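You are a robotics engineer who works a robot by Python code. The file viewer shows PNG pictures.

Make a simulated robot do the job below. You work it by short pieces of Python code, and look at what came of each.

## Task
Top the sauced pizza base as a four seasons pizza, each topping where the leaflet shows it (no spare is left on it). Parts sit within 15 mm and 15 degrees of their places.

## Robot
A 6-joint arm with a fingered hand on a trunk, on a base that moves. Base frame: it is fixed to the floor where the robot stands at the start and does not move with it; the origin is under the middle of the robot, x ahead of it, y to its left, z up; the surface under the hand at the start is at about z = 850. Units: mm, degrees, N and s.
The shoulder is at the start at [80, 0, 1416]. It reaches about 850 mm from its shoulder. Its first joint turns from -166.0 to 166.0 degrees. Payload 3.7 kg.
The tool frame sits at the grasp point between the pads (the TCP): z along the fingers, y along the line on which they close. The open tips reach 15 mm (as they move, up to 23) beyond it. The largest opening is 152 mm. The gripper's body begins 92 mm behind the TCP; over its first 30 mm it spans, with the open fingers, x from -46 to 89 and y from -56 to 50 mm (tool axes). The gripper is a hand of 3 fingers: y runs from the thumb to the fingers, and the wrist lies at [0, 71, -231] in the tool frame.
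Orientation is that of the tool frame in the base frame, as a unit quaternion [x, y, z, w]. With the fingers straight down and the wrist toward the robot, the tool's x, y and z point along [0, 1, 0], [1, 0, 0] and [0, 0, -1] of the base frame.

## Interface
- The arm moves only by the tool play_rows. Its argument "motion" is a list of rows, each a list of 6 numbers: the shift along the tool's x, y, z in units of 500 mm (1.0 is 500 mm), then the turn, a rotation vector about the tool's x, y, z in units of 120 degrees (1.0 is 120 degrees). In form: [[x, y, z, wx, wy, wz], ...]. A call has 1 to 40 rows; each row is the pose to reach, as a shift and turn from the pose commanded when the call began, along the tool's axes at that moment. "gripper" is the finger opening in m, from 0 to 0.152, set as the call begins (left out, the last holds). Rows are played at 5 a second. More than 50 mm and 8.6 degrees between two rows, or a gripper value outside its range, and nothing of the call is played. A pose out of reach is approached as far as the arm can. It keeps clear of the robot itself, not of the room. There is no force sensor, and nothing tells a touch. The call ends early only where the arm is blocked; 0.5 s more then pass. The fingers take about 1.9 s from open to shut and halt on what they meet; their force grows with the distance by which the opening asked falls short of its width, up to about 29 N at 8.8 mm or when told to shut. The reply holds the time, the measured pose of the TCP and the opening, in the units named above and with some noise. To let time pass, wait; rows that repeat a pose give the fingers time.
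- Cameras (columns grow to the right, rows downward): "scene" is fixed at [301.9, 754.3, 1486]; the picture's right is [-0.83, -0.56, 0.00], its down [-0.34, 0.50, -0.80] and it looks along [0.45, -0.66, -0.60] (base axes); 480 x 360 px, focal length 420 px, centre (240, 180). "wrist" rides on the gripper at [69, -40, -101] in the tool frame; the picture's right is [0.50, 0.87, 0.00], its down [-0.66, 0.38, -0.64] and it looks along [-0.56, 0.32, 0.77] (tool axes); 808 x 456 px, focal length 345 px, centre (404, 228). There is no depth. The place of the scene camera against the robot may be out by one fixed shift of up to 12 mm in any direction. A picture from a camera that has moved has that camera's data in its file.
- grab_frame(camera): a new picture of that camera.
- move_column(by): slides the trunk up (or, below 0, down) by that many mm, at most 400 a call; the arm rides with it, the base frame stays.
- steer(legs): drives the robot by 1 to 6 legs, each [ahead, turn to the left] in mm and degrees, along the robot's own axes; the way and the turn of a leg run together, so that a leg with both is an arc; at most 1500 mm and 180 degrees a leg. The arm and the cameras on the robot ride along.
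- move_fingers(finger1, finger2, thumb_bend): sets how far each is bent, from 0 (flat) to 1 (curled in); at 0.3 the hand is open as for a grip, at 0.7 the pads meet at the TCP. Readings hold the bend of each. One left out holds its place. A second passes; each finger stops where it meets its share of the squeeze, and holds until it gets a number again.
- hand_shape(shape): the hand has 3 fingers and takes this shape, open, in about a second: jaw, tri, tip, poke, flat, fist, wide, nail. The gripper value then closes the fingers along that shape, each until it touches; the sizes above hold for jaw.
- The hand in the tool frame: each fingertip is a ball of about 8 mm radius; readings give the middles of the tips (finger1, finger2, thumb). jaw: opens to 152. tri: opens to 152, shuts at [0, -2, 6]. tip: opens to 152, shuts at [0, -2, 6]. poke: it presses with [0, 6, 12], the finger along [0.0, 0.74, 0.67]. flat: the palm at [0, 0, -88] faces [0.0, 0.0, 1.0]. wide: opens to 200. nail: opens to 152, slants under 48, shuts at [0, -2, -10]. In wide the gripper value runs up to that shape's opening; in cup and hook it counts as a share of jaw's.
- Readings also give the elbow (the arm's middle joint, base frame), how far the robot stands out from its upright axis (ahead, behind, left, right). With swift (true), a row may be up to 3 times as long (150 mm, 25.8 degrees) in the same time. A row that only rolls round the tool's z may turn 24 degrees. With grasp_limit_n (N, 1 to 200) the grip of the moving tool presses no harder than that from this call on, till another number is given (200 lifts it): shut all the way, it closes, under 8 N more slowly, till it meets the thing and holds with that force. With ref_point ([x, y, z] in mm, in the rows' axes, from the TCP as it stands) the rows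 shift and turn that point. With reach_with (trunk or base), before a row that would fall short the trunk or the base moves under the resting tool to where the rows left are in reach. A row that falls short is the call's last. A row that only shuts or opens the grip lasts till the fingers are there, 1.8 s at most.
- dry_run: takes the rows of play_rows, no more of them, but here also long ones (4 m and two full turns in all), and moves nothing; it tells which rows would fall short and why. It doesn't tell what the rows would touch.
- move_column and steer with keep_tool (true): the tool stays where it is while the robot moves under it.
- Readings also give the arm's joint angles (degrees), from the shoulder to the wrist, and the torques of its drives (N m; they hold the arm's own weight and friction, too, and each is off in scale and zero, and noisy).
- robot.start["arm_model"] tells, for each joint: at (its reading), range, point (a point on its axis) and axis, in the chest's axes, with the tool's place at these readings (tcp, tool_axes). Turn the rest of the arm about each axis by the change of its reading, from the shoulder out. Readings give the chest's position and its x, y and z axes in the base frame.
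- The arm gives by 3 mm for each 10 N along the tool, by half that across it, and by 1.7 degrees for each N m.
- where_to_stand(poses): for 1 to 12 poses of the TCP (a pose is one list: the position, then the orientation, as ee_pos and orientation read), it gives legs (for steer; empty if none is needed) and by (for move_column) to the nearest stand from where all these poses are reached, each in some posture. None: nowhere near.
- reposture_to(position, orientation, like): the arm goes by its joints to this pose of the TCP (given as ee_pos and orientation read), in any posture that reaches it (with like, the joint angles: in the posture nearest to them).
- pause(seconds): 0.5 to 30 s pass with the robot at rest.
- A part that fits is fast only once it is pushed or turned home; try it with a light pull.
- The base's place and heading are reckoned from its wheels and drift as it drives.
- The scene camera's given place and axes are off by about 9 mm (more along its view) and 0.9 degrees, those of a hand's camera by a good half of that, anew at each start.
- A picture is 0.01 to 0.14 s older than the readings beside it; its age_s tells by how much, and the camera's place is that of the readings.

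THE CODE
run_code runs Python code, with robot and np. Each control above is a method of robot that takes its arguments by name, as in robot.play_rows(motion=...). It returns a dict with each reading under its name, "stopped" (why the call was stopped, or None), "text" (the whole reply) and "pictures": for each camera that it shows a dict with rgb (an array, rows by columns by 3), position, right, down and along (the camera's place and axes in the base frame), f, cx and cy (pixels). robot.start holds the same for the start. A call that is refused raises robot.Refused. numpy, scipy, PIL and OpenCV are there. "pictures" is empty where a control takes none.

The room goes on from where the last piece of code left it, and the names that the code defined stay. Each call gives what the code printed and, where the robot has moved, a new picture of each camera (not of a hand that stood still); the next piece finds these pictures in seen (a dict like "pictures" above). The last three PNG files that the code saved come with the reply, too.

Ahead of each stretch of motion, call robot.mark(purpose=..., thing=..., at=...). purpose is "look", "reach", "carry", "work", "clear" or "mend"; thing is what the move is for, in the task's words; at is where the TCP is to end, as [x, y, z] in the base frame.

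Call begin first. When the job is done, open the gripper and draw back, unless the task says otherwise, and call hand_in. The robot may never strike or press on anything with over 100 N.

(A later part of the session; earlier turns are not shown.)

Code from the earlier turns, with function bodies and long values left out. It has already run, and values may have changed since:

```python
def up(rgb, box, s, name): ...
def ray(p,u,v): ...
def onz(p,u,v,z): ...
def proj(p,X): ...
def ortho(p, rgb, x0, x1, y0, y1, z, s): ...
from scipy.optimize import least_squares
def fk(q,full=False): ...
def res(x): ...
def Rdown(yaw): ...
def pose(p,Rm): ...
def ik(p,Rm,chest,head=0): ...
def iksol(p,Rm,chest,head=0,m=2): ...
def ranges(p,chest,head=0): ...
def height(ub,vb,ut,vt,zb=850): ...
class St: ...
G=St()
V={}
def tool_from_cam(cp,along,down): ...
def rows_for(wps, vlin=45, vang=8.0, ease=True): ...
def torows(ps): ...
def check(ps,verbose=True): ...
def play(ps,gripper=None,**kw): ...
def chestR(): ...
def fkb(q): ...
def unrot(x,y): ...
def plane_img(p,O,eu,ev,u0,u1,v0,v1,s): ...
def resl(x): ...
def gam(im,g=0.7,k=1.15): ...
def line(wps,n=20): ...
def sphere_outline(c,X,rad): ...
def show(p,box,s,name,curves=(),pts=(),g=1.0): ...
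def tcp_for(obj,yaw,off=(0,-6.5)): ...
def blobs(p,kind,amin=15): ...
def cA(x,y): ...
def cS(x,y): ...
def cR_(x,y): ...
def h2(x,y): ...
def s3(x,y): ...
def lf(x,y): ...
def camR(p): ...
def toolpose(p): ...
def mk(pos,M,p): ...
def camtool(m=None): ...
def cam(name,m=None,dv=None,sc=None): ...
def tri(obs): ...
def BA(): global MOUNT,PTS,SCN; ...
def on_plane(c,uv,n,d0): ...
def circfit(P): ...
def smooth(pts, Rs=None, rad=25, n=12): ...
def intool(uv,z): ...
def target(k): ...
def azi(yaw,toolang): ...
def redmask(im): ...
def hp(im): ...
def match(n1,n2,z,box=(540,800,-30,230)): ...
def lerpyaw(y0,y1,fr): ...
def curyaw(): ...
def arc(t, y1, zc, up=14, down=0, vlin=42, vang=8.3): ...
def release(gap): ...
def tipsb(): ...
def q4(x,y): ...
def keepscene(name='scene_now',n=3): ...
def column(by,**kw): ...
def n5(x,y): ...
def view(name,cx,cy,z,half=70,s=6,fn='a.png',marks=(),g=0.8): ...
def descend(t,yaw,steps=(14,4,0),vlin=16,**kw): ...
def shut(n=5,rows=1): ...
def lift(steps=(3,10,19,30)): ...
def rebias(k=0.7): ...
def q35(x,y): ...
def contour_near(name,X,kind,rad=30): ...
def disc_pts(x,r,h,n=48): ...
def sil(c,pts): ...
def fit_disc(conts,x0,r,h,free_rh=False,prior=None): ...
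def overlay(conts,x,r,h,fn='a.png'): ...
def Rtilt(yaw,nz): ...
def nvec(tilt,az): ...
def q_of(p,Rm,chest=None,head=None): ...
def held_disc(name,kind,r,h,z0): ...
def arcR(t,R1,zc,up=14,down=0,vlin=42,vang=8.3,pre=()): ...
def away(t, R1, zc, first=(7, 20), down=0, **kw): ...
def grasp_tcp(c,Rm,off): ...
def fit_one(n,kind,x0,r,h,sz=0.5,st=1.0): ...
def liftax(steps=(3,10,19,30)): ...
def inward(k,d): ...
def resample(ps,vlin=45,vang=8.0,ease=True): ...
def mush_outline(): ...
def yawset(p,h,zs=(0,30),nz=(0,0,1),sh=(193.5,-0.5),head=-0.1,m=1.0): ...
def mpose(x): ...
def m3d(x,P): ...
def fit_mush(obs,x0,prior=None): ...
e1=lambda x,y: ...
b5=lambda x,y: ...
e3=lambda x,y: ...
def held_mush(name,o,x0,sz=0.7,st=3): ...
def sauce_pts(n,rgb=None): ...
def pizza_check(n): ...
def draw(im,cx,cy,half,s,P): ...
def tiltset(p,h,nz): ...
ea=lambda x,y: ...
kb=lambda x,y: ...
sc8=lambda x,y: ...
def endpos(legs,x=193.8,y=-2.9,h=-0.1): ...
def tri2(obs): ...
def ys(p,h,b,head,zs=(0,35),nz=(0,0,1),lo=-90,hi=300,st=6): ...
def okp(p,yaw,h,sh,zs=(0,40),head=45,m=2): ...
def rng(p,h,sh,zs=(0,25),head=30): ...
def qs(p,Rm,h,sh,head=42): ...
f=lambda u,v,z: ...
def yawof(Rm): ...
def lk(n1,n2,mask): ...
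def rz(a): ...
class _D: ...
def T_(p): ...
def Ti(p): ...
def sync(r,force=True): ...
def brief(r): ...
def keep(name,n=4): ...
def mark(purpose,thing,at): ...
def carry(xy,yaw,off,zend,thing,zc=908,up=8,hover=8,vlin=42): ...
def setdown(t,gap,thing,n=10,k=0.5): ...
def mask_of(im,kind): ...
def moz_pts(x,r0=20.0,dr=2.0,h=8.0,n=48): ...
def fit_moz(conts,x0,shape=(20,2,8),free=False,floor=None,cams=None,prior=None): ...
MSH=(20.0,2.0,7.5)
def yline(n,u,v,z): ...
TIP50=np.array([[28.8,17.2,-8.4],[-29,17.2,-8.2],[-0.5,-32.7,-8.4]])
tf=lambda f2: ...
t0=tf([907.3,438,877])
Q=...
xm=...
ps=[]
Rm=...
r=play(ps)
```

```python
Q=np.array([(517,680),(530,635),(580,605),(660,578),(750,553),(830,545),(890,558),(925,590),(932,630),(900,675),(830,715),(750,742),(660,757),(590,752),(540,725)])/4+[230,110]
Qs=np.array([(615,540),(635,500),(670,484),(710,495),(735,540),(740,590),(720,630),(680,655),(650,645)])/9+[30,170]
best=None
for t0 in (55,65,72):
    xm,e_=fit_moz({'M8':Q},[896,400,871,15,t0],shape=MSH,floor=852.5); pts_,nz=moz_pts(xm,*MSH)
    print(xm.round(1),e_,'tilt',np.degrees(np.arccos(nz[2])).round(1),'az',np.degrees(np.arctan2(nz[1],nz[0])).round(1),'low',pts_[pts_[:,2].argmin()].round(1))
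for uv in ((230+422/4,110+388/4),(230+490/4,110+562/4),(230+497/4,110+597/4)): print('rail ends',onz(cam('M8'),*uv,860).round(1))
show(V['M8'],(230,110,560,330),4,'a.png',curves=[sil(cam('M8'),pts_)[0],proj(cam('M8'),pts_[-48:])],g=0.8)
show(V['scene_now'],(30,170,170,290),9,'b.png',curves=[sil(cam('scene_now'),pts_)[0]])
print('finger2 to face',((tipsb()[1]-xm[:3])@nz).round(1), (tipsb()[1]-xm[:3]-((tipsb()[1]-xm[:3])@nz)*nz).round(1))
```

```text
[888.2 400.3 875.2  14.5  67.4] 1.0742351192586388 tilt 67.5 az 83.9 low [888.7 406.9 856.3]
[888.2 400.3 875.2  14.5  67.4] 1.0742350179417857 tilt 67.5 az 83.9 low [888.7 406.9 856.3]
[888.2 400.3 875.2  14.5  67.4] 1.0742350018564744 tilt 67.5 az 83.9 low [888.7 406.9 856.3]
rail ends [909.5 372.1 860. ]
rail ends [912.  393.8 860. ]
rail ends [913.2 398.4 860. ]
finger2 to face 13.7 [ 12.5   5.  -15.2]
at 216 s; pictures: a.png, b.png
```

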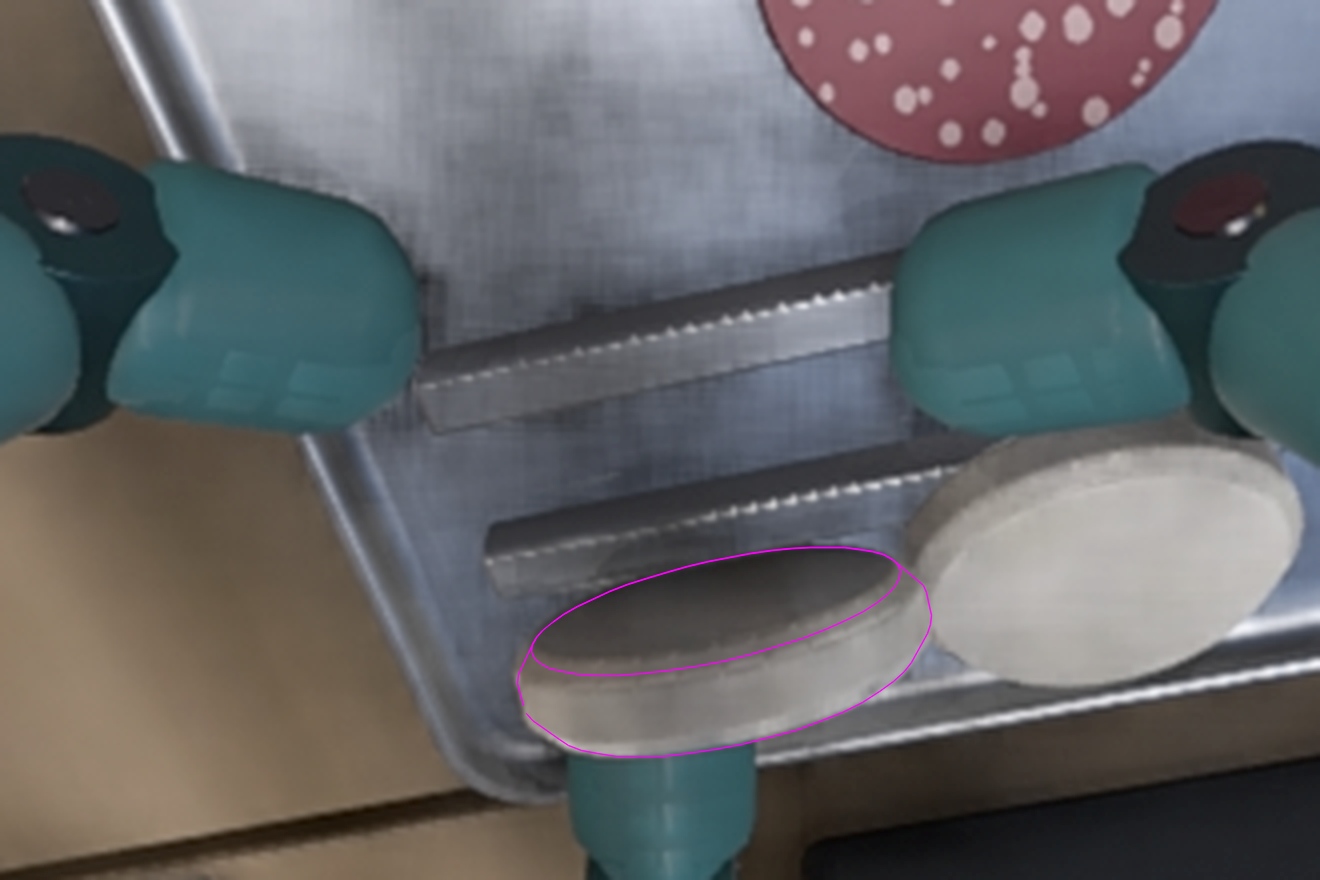

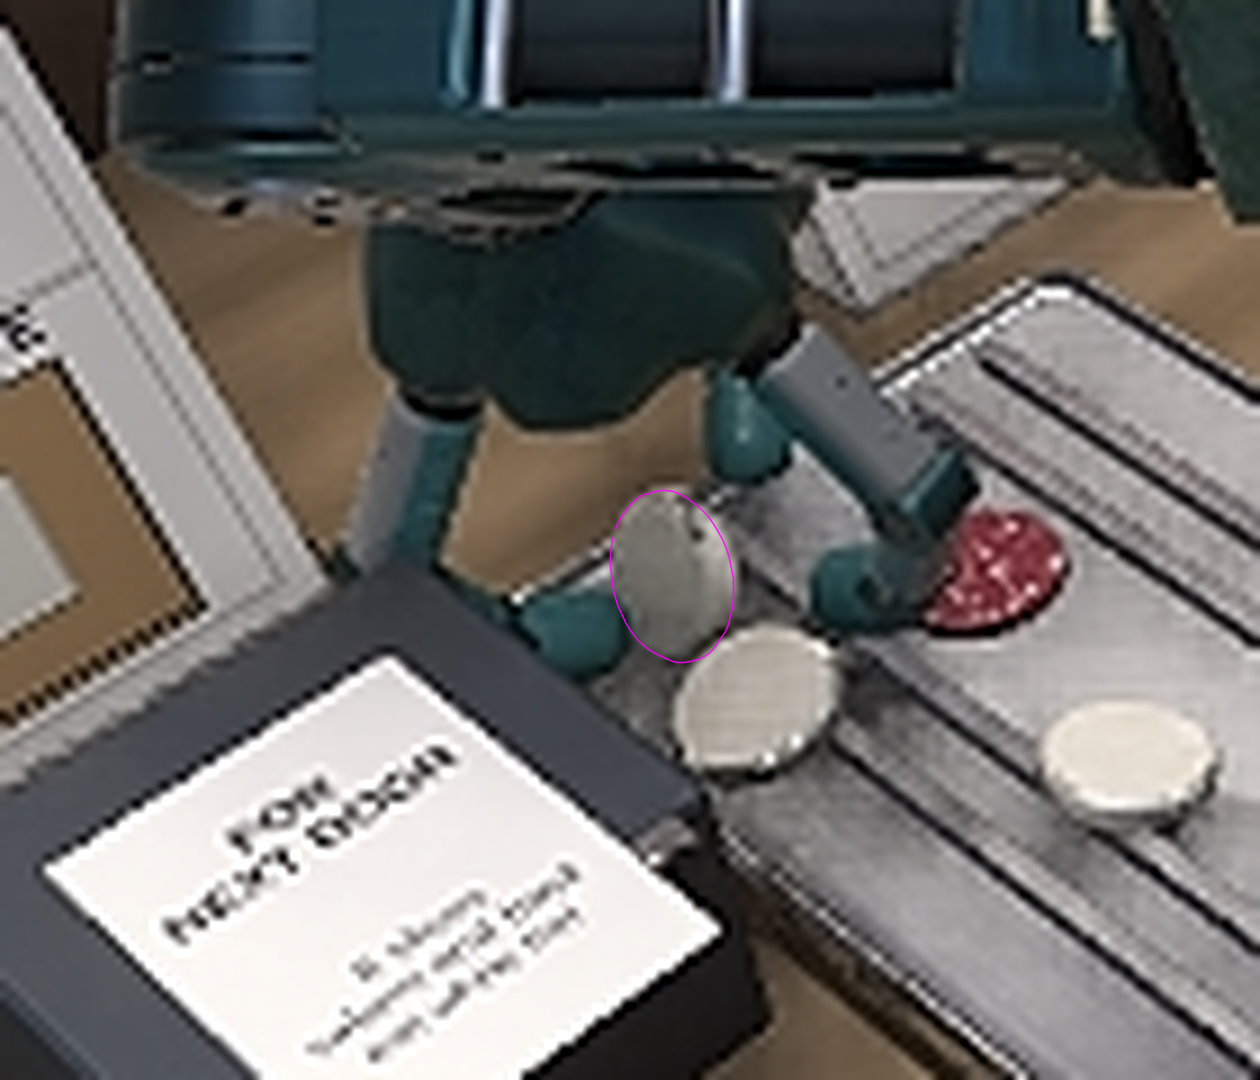

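```python
p0=G.p.copy(); Rm=G.R.copy()
ps=[(p0+d_,Rm) for d_ in ([0,0,1.5],[0,-0.3,3.5],[0,-0.6,6],[0,-0.8,8.5])]
mark('mend','mozzarella slice',ps[-1][0])
r=play(ps); print(tipsb().round(1),r['joint torques'])
keep('M9'); show(V['M9'],(230,110,560,330),4,'a.png',g=0.8)
keepscene(); show(V['scene_now'],(30,170,170,290),9,'b.png')
```

```text
t 216.7 stopped None pos [888.7 381.6 868.4] yaw 130.3 z [-0.042 -0.112 -0.993] gap 49.8 bend [0.61, 0.62, 0.47] 
   tips [[29.1, 16.7, -8.8], [-26.7, 15.5, -8.7], [-0.4, -33.7, -9.6]] q [27.2, 41.5, 0.0, 43.1, -43.9, -80.0, -101.3] chest [ 340.4  184.4 1386. ]
   err [-1.1 -1.  -1.3] 0.2 deg
[[856.1 376.8 879.2]
 [899.4 411.5 873.3]
 [911.2 357.3 879.9]] [-0.59, 12.8, -0.99, 4.41, -0.58, 0.19, 0.24]
at 217 s; pictures: scene, wrist, a.png, b.png
```

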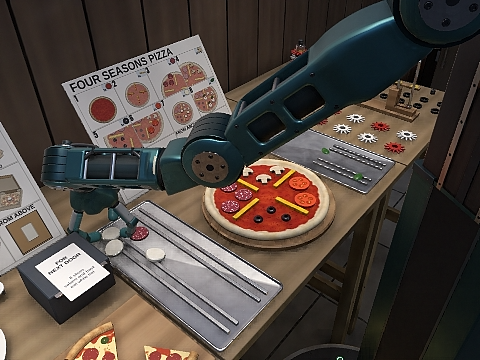

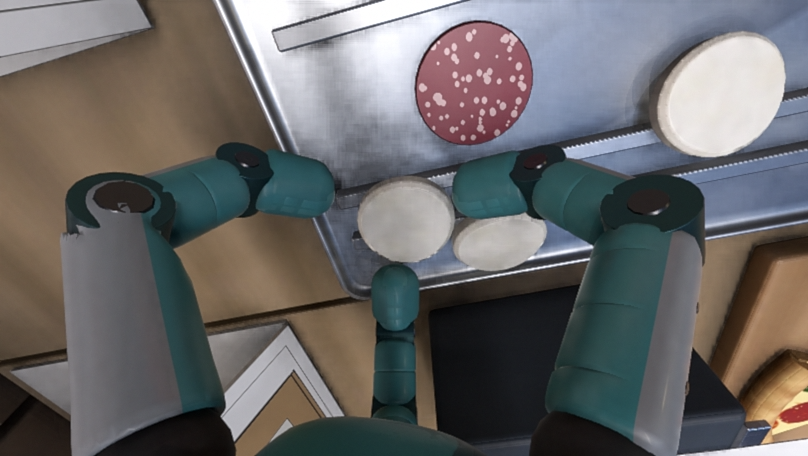

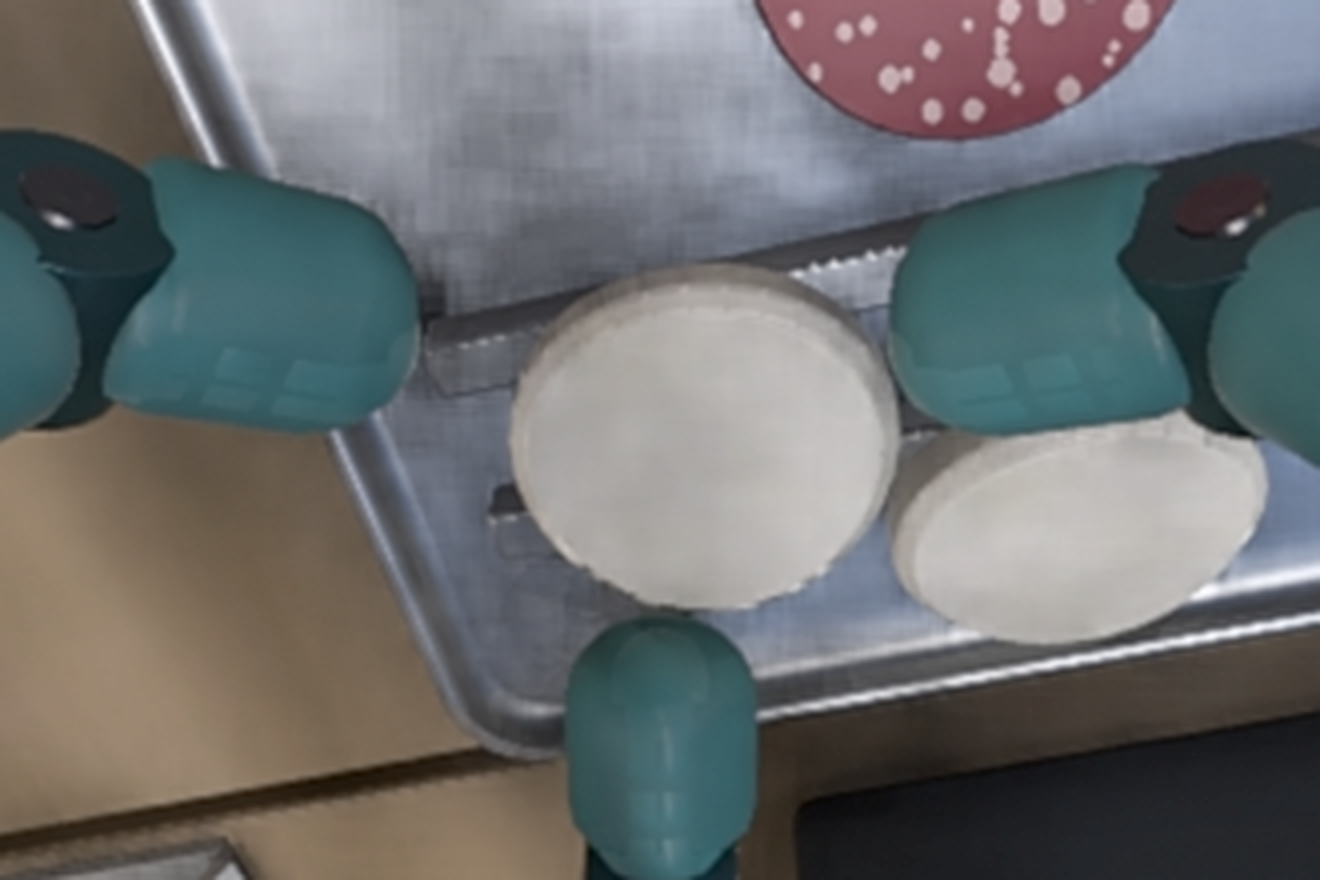

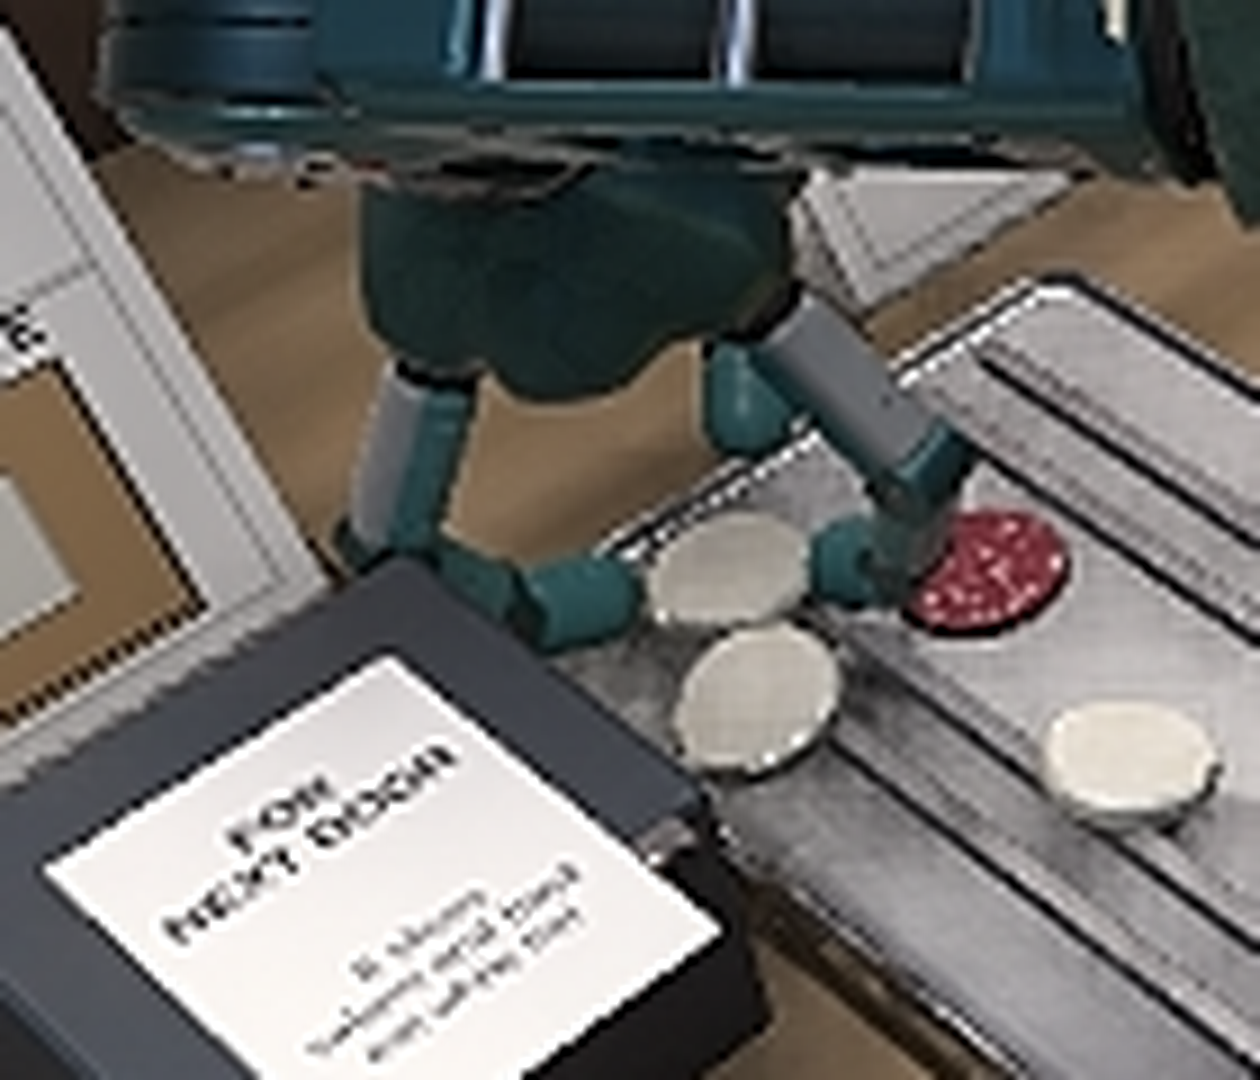

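```python
Q=np.array([(511,440),(522,375),(565,315),(630,277),(715,263),(800,283),(865,335),(897,410),(893,480),(858,545),(795,592),(715,610),(630,594),(560,555),(522,495)])/4+[230,110]
xm,e_=fit_moz({'M9':Q},[889,387,863.8,0,0],shape=MSH,prior=lambda x:[(x[2]-863.8)/0.7,x[3]/2,x[4]/2]); print(xm.round(1),e_)
xf,e_=fit_moz({'M9':Q},[889,387,863.8,0,0],shape=MSH,free=True,floor=860,prior=lambda x:[x[3]/0.5,x[4]/0.5]); print(xf.round(1),e_)
Q2=np.array([(890,530),(900,485),(940,445),(1262,460),(1266,505),(1230,565),(1170,612),(1100,639),(1020,643),(950,620),(905,580)])/4+[230,110]
xn,e_=fit_moz({'M9':Q2},[851,413,862.5,1.5,17],shape=MSH,prior=lambda x:[(x[2]-862.6)/0.7,(x[3]-1.7)/2,(x[4]-17.5)/2]); print(xn.round(1),e_)
view('M9',875,395,862,half=55,s=8,fn='a.png',marks=[(*xm[:2],20),(*xn[:2],20)]);
```

```text
[885.5 387.9 864.   -0.4  -1.8] 0.39634903771390434
[885.4 387.7 864.3  -0.   -0.   20.    2.    8.6] 0.33557883676268346
[851.1 411.3 862.4   2.4  16. ] 0.6546485008455675
at 217 s; pictures: a.png
```

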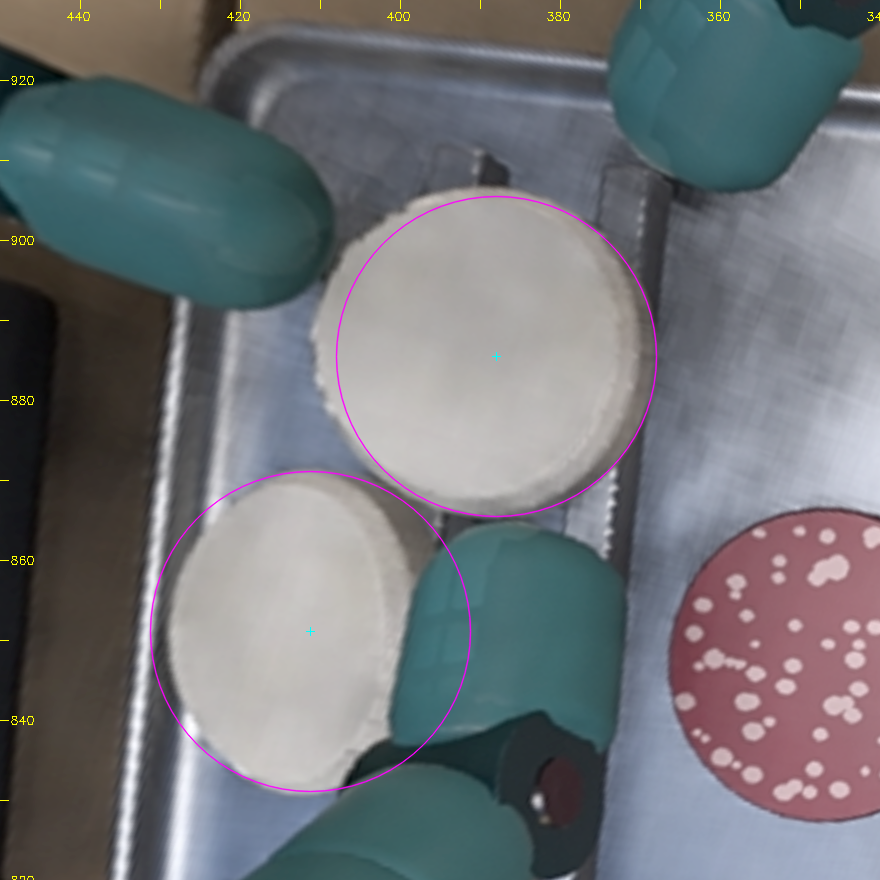

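```python
rebias(0.6)
Rm=Rtilt(129,nvec(3,9)); t=np.array([886.2,387.3,859.2])
mark('mend','mozzarella slice',t)
ps=[(np.array([887.3,385.5,868.5]),Rtilt(129.5,nvec(4,45))),(t+[0,0.3,7],Rm),(t+[0,0,2.5],Rm),(t,Rm)]
assert check(ps)==0
r=play(ps); print(tipsb().round(1),r['joint torques'])
keep('M10'); show(V['M10'],(230,110,560,330),4,'a.png',g=0.8,curves=[sil(cam('M10'),moz_pts(xm,*MSH)[0])[0]])
```

```text
t 218.0 stopped None pos [884.8 387.7 860. ] yaw 129.1 z [-0.051 -0.006 -0.999] gap 49.6 bend [0.61, 0.61, 0.47] 
   tips [[29.1, 16.7, -8.8], [-28.1, 16.1, -9.5], [-0.4, -33.7, -9.6]] q [29.0, 39.5, 0.0, 46.7, -38.3, -79.0, -101.8] chest [ 340.4  184.3 1386. ]
   err [-1.4  0.4  0.8] 0.2 deg
[[852.2 382.4 870.5]
 [896.9 418.  868.7]
 [906.9 361.9 868.6]] [-0.87, 12.19, -0.14, 3.78, -0.58, 0.34, 0.27]
at 218 s; pictures: scene, wrist, a.png
```

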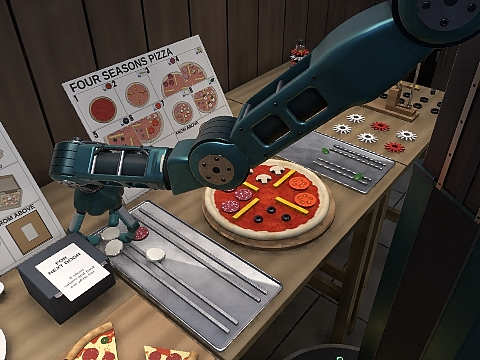

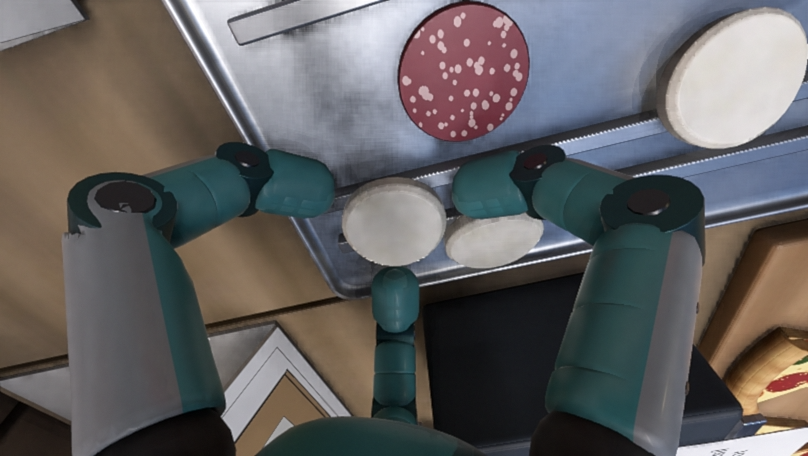

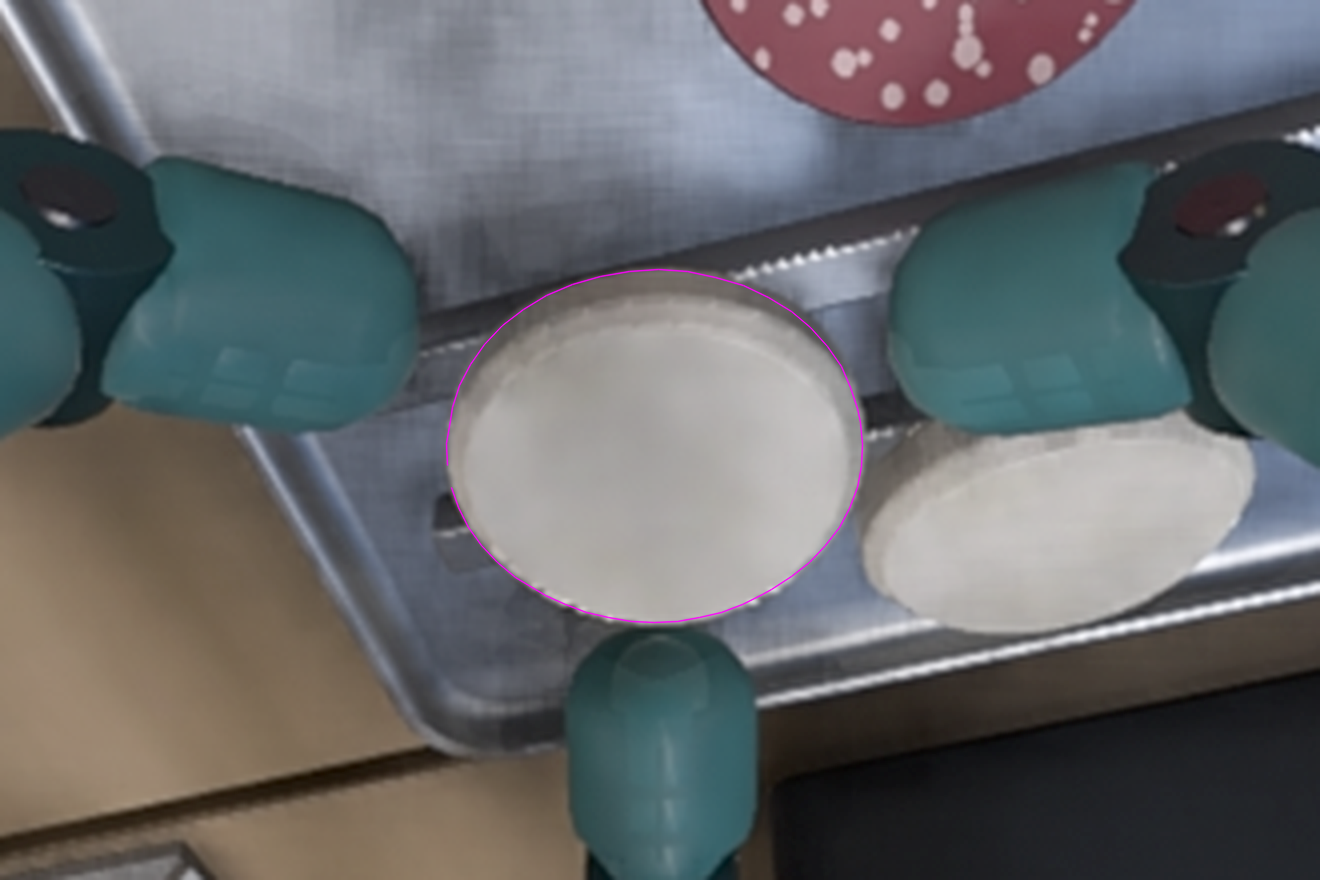

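```python
G.p=G.p+[0.5,0,-1.3]
r=shut(5); print(tipsb().round(1))
mark('carry','mozzarella slice',[*target('t1'),878])
r=lift((3,9,18,26))
keep('M11'); show(V['M11'],(230,110,560,330),4,'a.png',g=0.8)
```

```text
t 219.5 stopped None pos [885.1 387.6 859.7] yaw 129.1 z [-0.05  -0.008 -0.999] gap 35.4 bend [0.67, 0.68, 0.5] 
   tips [[21.0, 11.7, -10.4], [-20.5, 11.8, -10.2], [-0.4, -30.0, -9.9]] q [29.0, 39.6, 0.0, 46.5, -38.3, -78.9, -101.8] chest [ 340.3  184.5 1386. ]
   err [-1.6  0.3  1.8] 0.2 deg
[[861.9 383.5 871.3]
 [894.  409.8 869.3]
 [904.8 364.7 868.8]]
t 220.6 stopped None pos [885.8 387.5 884.9] yaw 129.1 z [-0.05  -0.008 -0.999] gap 35.3 bend [0.67, 0.68, 0.5] 
   tips [[21.0, 11.7, -10.4], [-20.5, 11.8, -10.2], [-0.4, -30.0, -9.9]] q [29.0, 38.4, 0.0, 54.2, -37.7, -84.0, -105.8] chest [ 340.3  184.4 1386. ]
   err [-0.9  0.2  1. ] 0.2 deg
at 221 s; pictures: scene, wrist, a.png
```

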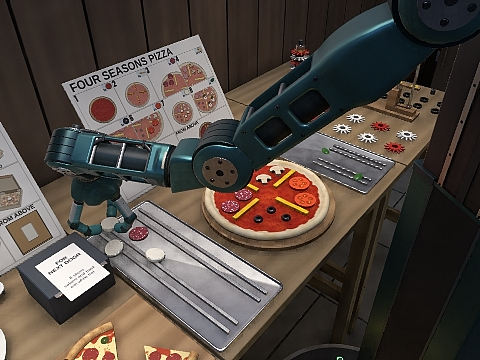

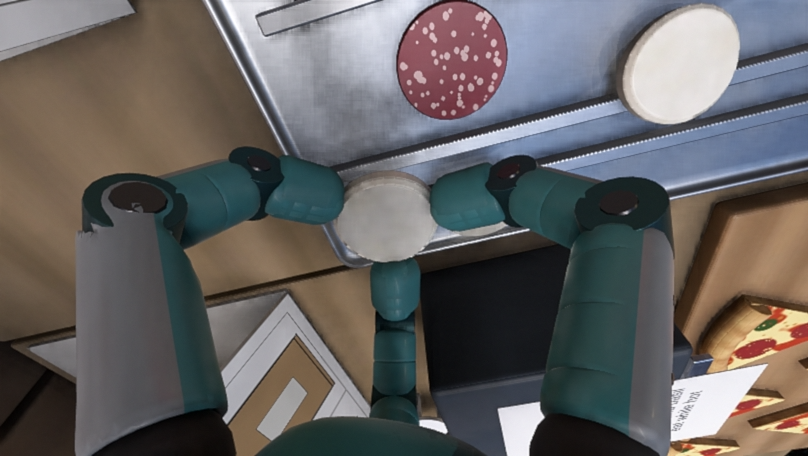

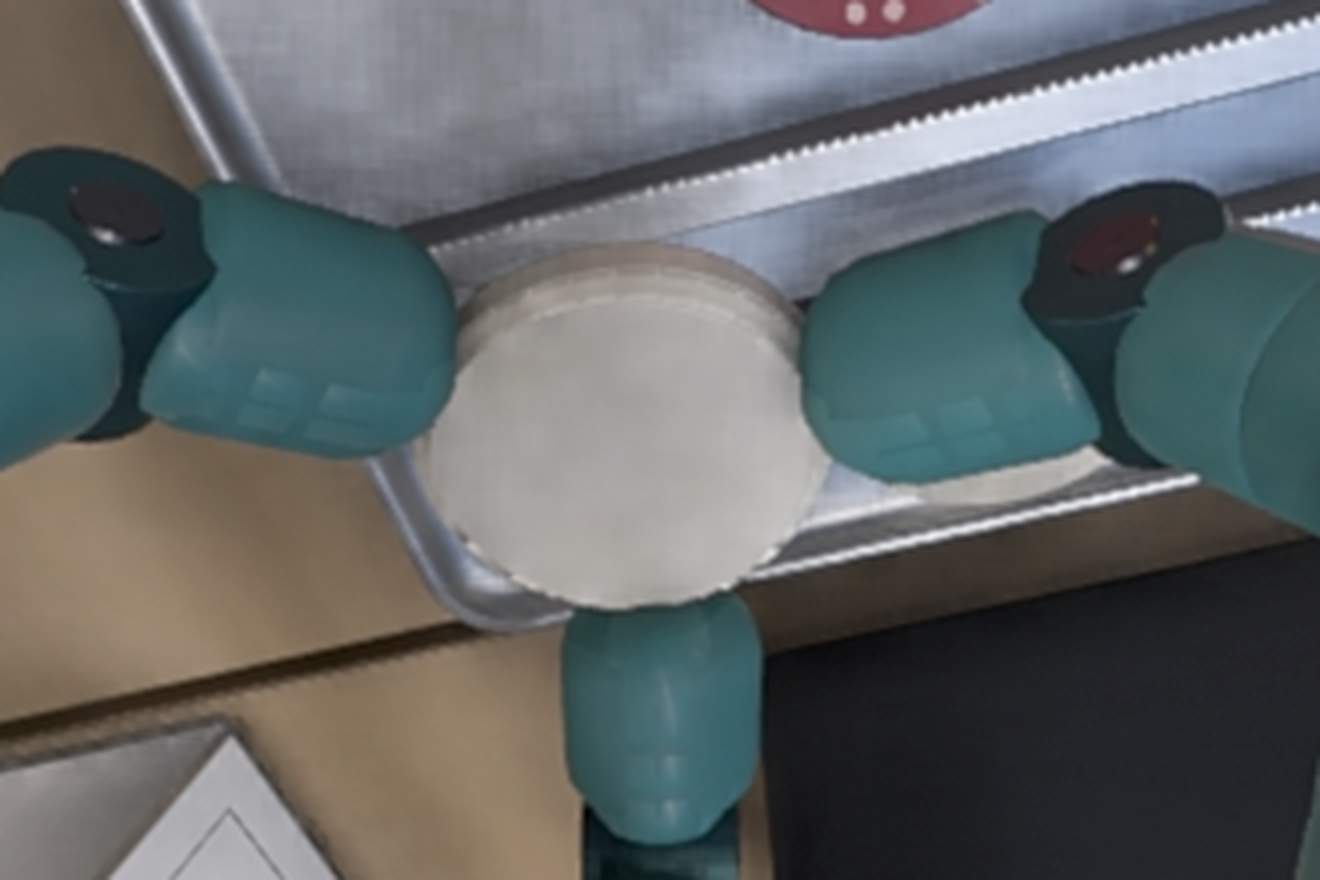

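```python
def held_moz(name,Q,x0=(0,-4,-4,0,0)):
    # tool frame flipped so that z is up: (x,-y,-z)
    ct=camtool()
    def f(x):
        _,E=sil(ct,moz_pts(x,*MSH)[0]); return np.r_[(Q@E[:,:2].T+E[:,2]).max(1)*np.sqrt(20/len(Q)),(x[2]-x0[2])/2,x[3]/8,x[4]/8]
    s=least_squares(f,list(x0),loss='soft_l1',f_scale=0.5); return s.x,np.std(s.fun)
MSH=(20.0,2.0,8.0)
Q=np.array([(415,450),(462,305),(510,270),(570,248),(630,242),(700,255),(760,285),(800,320),(830,465),(805,525),(765,570),(700,600),(630,610),(560,598),(500,570),(450,520)])/4+[230,110]
hm,e_=held_moz('M11',Q); print(hm.round(1),e_)
show(V['M11'],(230,110,560,330),4,'a.png',g=0.8,curves=[sil(camtool(),moz_pts(hm,*MSH)[0])[0]])
view('M0',665,90,879.5,half=100,s=5,fn='b.png',marks=[(*target('t1'),24.5),(*target('t2'),24.5),(*target('c'),20.5)]);
print([ (k,target(k).round(1)) for k in ('pF','pN','pL','pR','t1','t2','c')])
```

```text
[ 1.  -3.9 -4.2 -4.4  2.3] 0.46051041585351216
[('pF', array([746.6,  95.8])), ('pN', array([600.7, 110.7])), ('pL', array([682. , 176.7])), ('pR', array([667.1,  30. ])), ('t1', array([629.8,  25.8])), ('t2', array([589.4,  74.9])), ('c', array([674.2, 103.2]))]
at 221 s; pictures: a.png, b.png
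```

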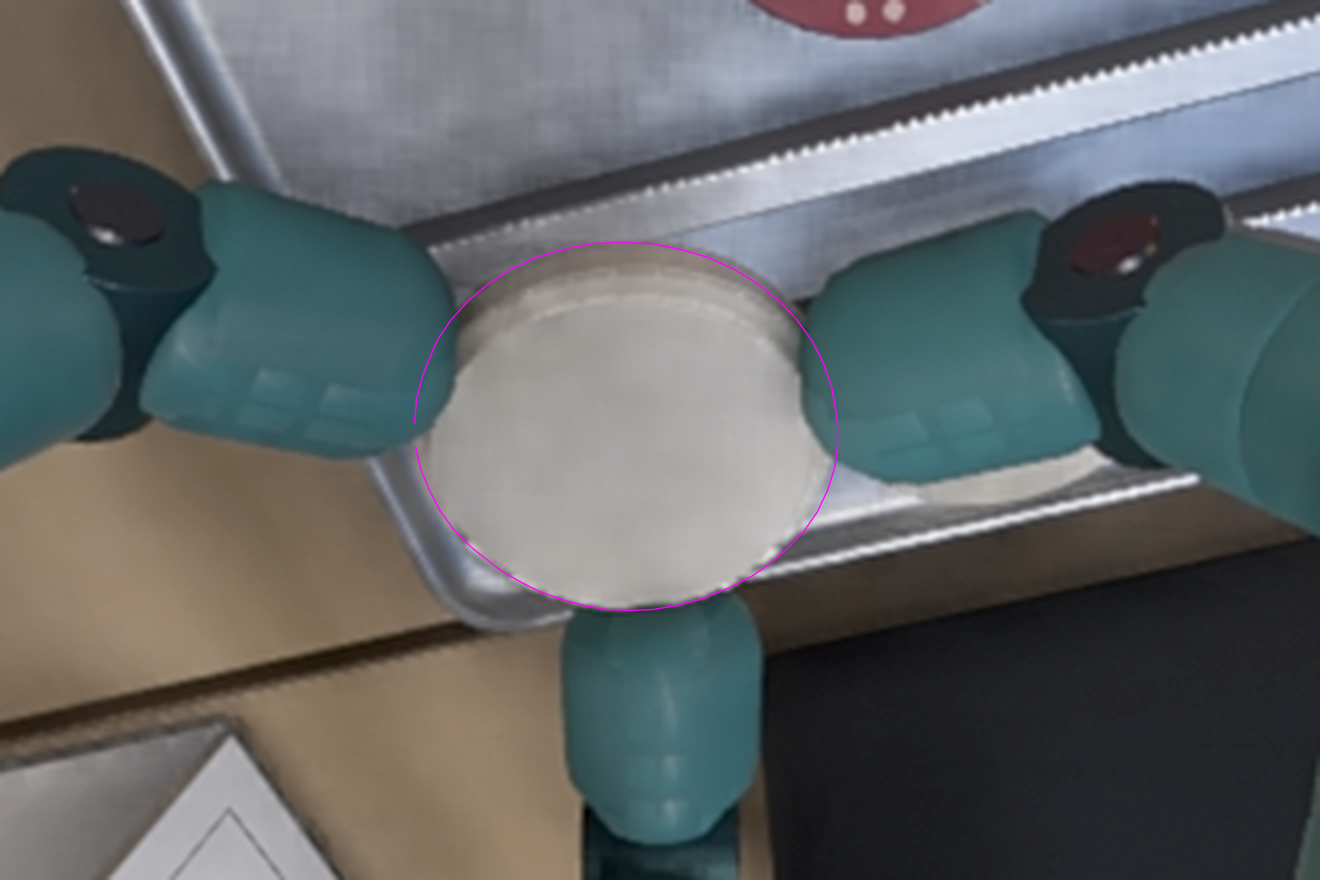

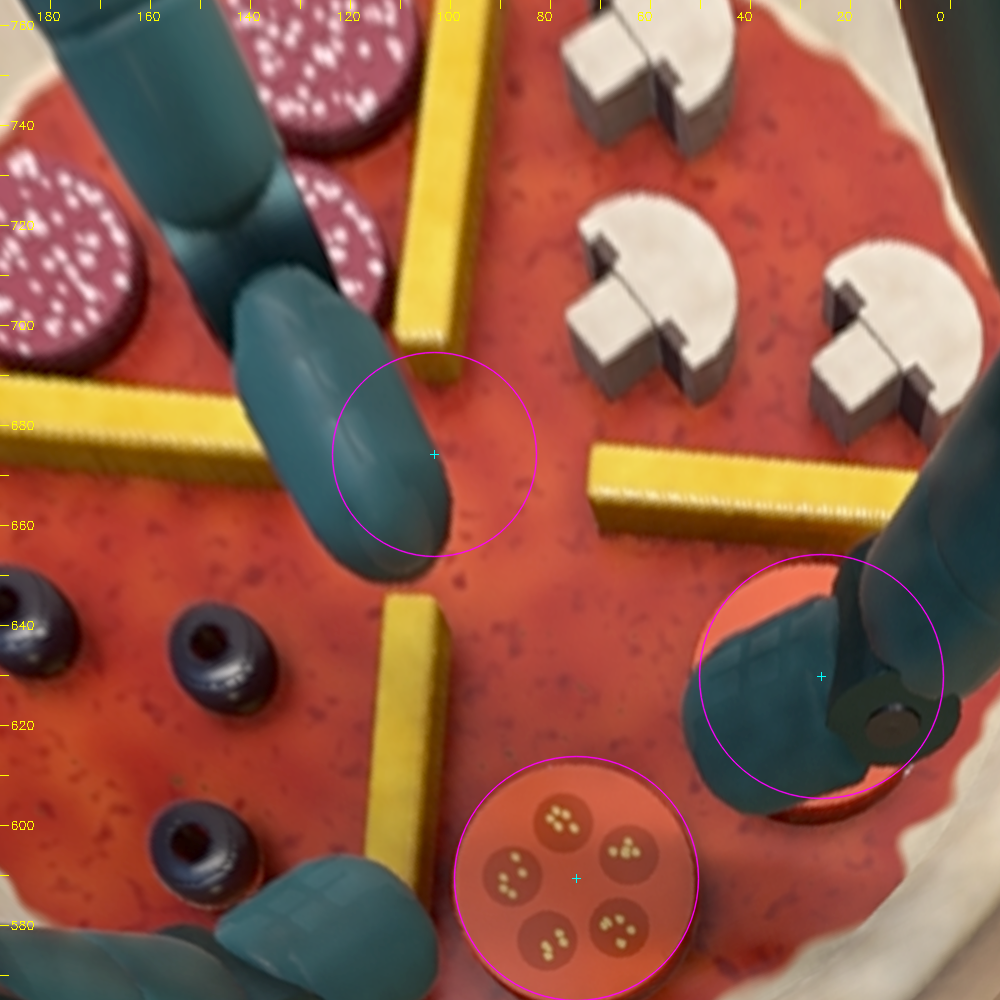

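```python
def carryR(c,Rm,off,thing,zc=912,up=8,hover=9,vlin=42):
    t=np.array(c,float)-Rm@np.array(off,float)
    mark('carry',thing,t)
    ps=arcR(t+[0,0,hover],Rm,zc,up=up,down=8,vlin=vlin); assert check(ps)==0
    d=robot.dry_run(motion=torows(ps)); assert 'every row' in d['text'], d['text']
    play(ps); return t
Rm=Rtilt(115,nvec(3.5,115-120))
print('disc normal',(Rm@-np.array([np.tan(np.radians(hm[3])),np.tan(np.radians(hm[4])),1])).round(3))
tp=carryR([*target('t1'),876.6+4],Rm,hm[:3],'mozzarella slice',hover=12)
keep('N1'); pizza_check('N1')
view('N1',630,40,877,half=70,s=6,fn='a.png',marks=[(*target('t1'),24.5),(*target('t2'),24.5)]);
```

```text
disc normal [ 0.007 -0.074  1.001]
t 223.8 stopped None pos [629.4  28.7 892.5] yaw 115.1 z [-0.059  0.004 -0.998] gap 35.2 bend [0.67, 0.68, 0.5] 
   tips [[21.0, 11.7, -10.4], [-20.0, 11.6, -11.1], [-0.2, -29.2, -10.4]] q [87.0, -2.4, 0.0, 117.9, -20.3, -82.6, -154.3] chest [ 340.3  184.3 1386. ]
   err [ 0.7 -1.1  4. ] 0.2 deg
pizza [674.6 102.8] 401
at 224 s; pictures: scene, wrist, a.png
```

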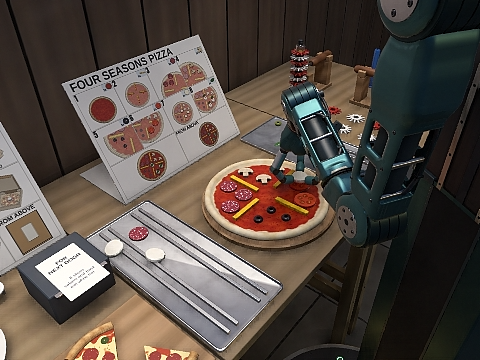

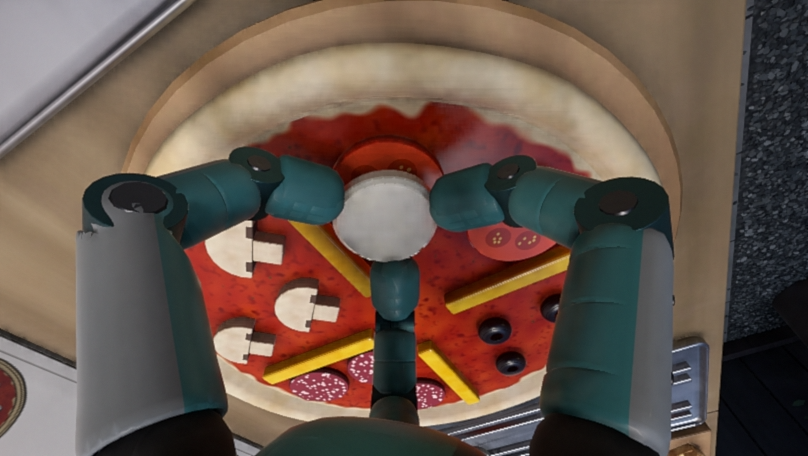

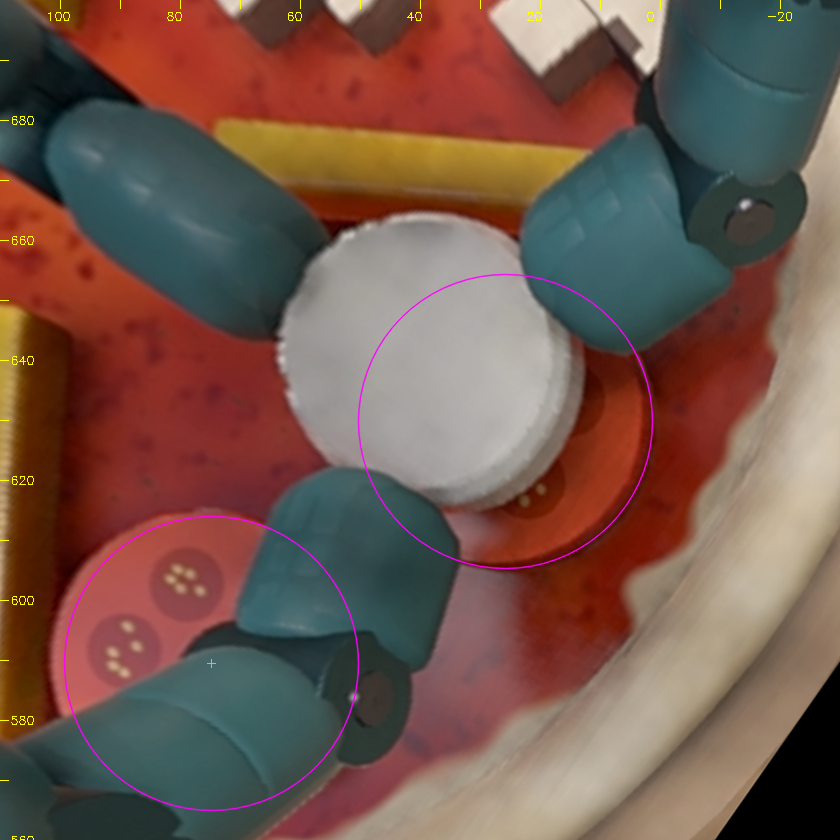

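```python
tp2=tp+[0.8,1.2,0.9]
rebias(0.7); Rm=G.R.copy()
r=play([(tp2+[0,0,7],Rm),(tp2+[0,0,2.5],Rm),(tp2,Rm)]); print(r['joint torques'],tipsb().round(1))
keep('N2'); show(V['N2'],(230,110,560,330),4,'a.png',g=0.8)
```

```text
t 224.5 stopped None pos [629.7  31.2 880.4] yaw 115.1 z [-0.058  0.003 -0.998] gap 35.4 bend [0.67, 0.68, 0.5] 
   tips [[21.0, 11.7, -10.4], [-20.0, 11.6, -11.1], [-0.2, -29.2, -10.4]] q [86.6, -3.2, 0.0, 116.0, -20.7, -80.0, -153.0] chest [ 340.3  184.4 1386.1]
   err [0.1 0.2 3. ] 0.2 deg
[-0.54, 1.19, -0.27, 3.27, -0.47, 0.47, 0.26] [[606.3  32.8 892.2]
 [643.5  50.1 890.8]
 [642.8   4.8 890. ]]
at 225 s; pictures: scene, wrist, a.png
```

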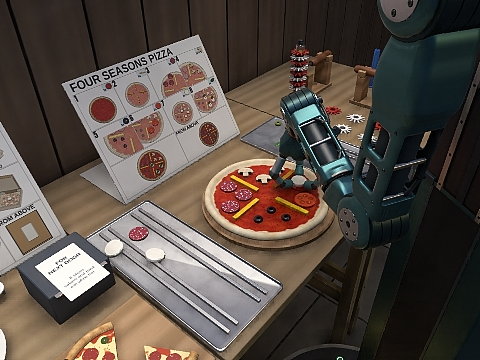

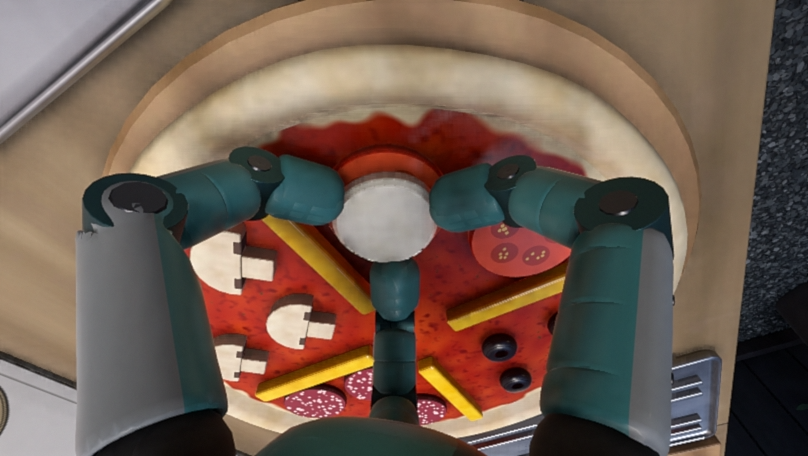

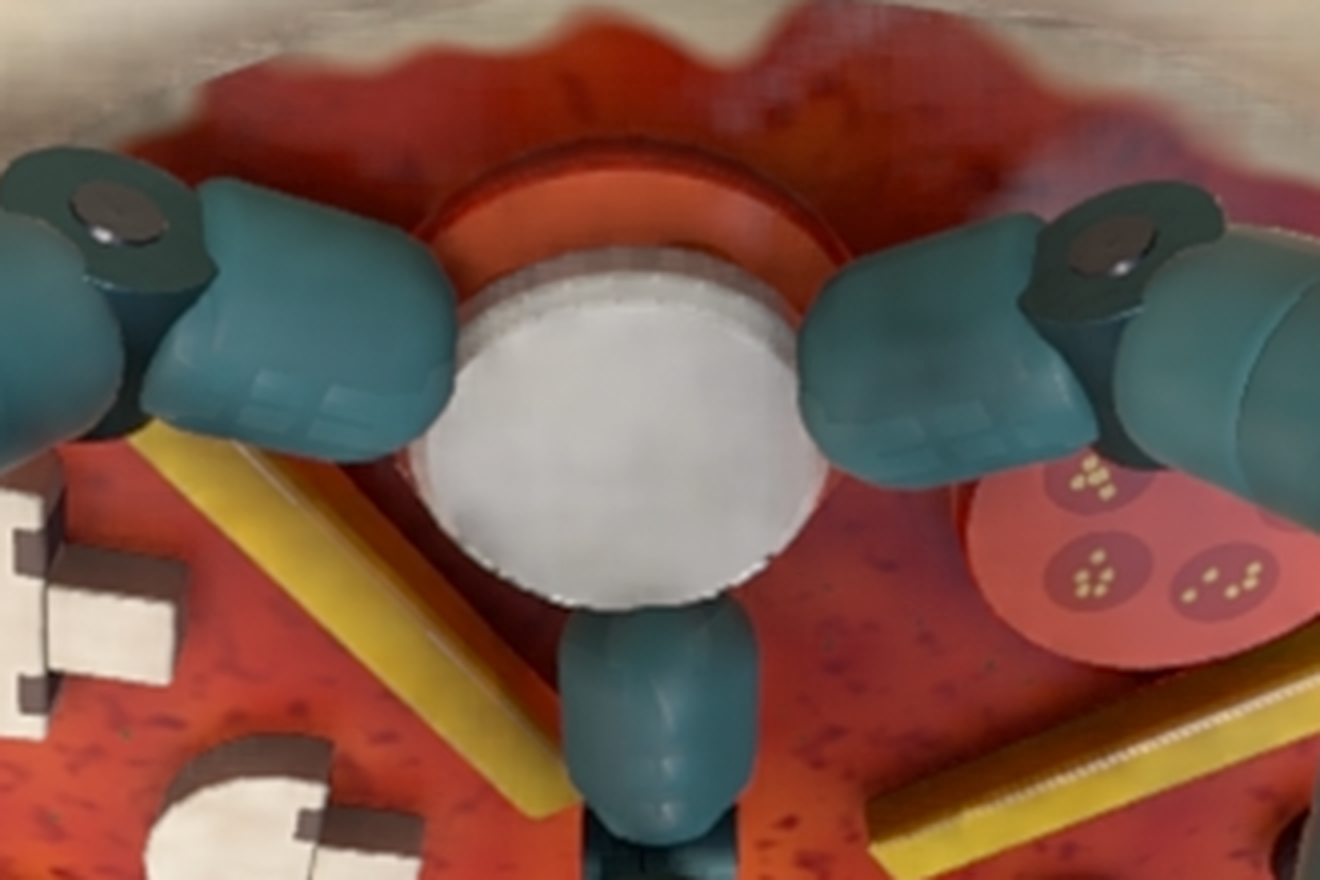

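```python
r=play([(G.p+[0,0,-2.0],G.R.copy())]); print(r['joint torques'])
mark('clear','mozzarella slice',G.mp+[0,0,20])
r=play([(G.p.copy(),G.R.copy())],gripper=46,grasp_limit_n=10); print(r['joint torques'],tipsb().round(1))
keep('N3'); show(V['N3'],(230,110,560,330),4,'a.png',g=0.8)
```

```text
t 224.9 stopped None pos [629.5  30.5 879.3] yaw 114.8 z [-0.054  0.002 -0.999] gap 35.8 bend [0.68, 0.68, 0.5] 
   tips [[20.9, 13.0, -11.3], [-19.5, 10.5, -11.2], [-0.2, -28.6, -10.5]] q [86.6, -3.3, 0.0, 115.7, -20.9, -79.6, -152.8] chest [ 340.6  184.3 1385.6]
   err [-0.  -0.5  3.9] 0.5 deg
[-0.66, 0.28, -0.16, 1.59, -0.04, 0.48, 0.35]
t 226.0 stopped None pos [629.1  31.2 879.5] yaw 114.9 z [-0.053 -0.    -0.999] gap 45.6 bend [0.64, 0.65, 0.47] 
   tips [[25.5, 15.3, -10.8], [-24.3, 14.0, -11.0], [-0.4, -32.4, -10.9]] q [86.5, -3.4, 0.0, 115.7, -20.9, -79.3, -152.7] chest [ 340.6  184.7 1385.4]
   err [-0.5  0.2  4.1] 0.6 deg
[-0.72, 0.75, -0.58, 2.94, -0.24, 0.7, 0.27] [[600.1  34.3 891.9]
 [645.8  54.1 889.6]
 [643.6   1.9 889.6]]
at 226 s; pictures: scene, wrist, a.png
```

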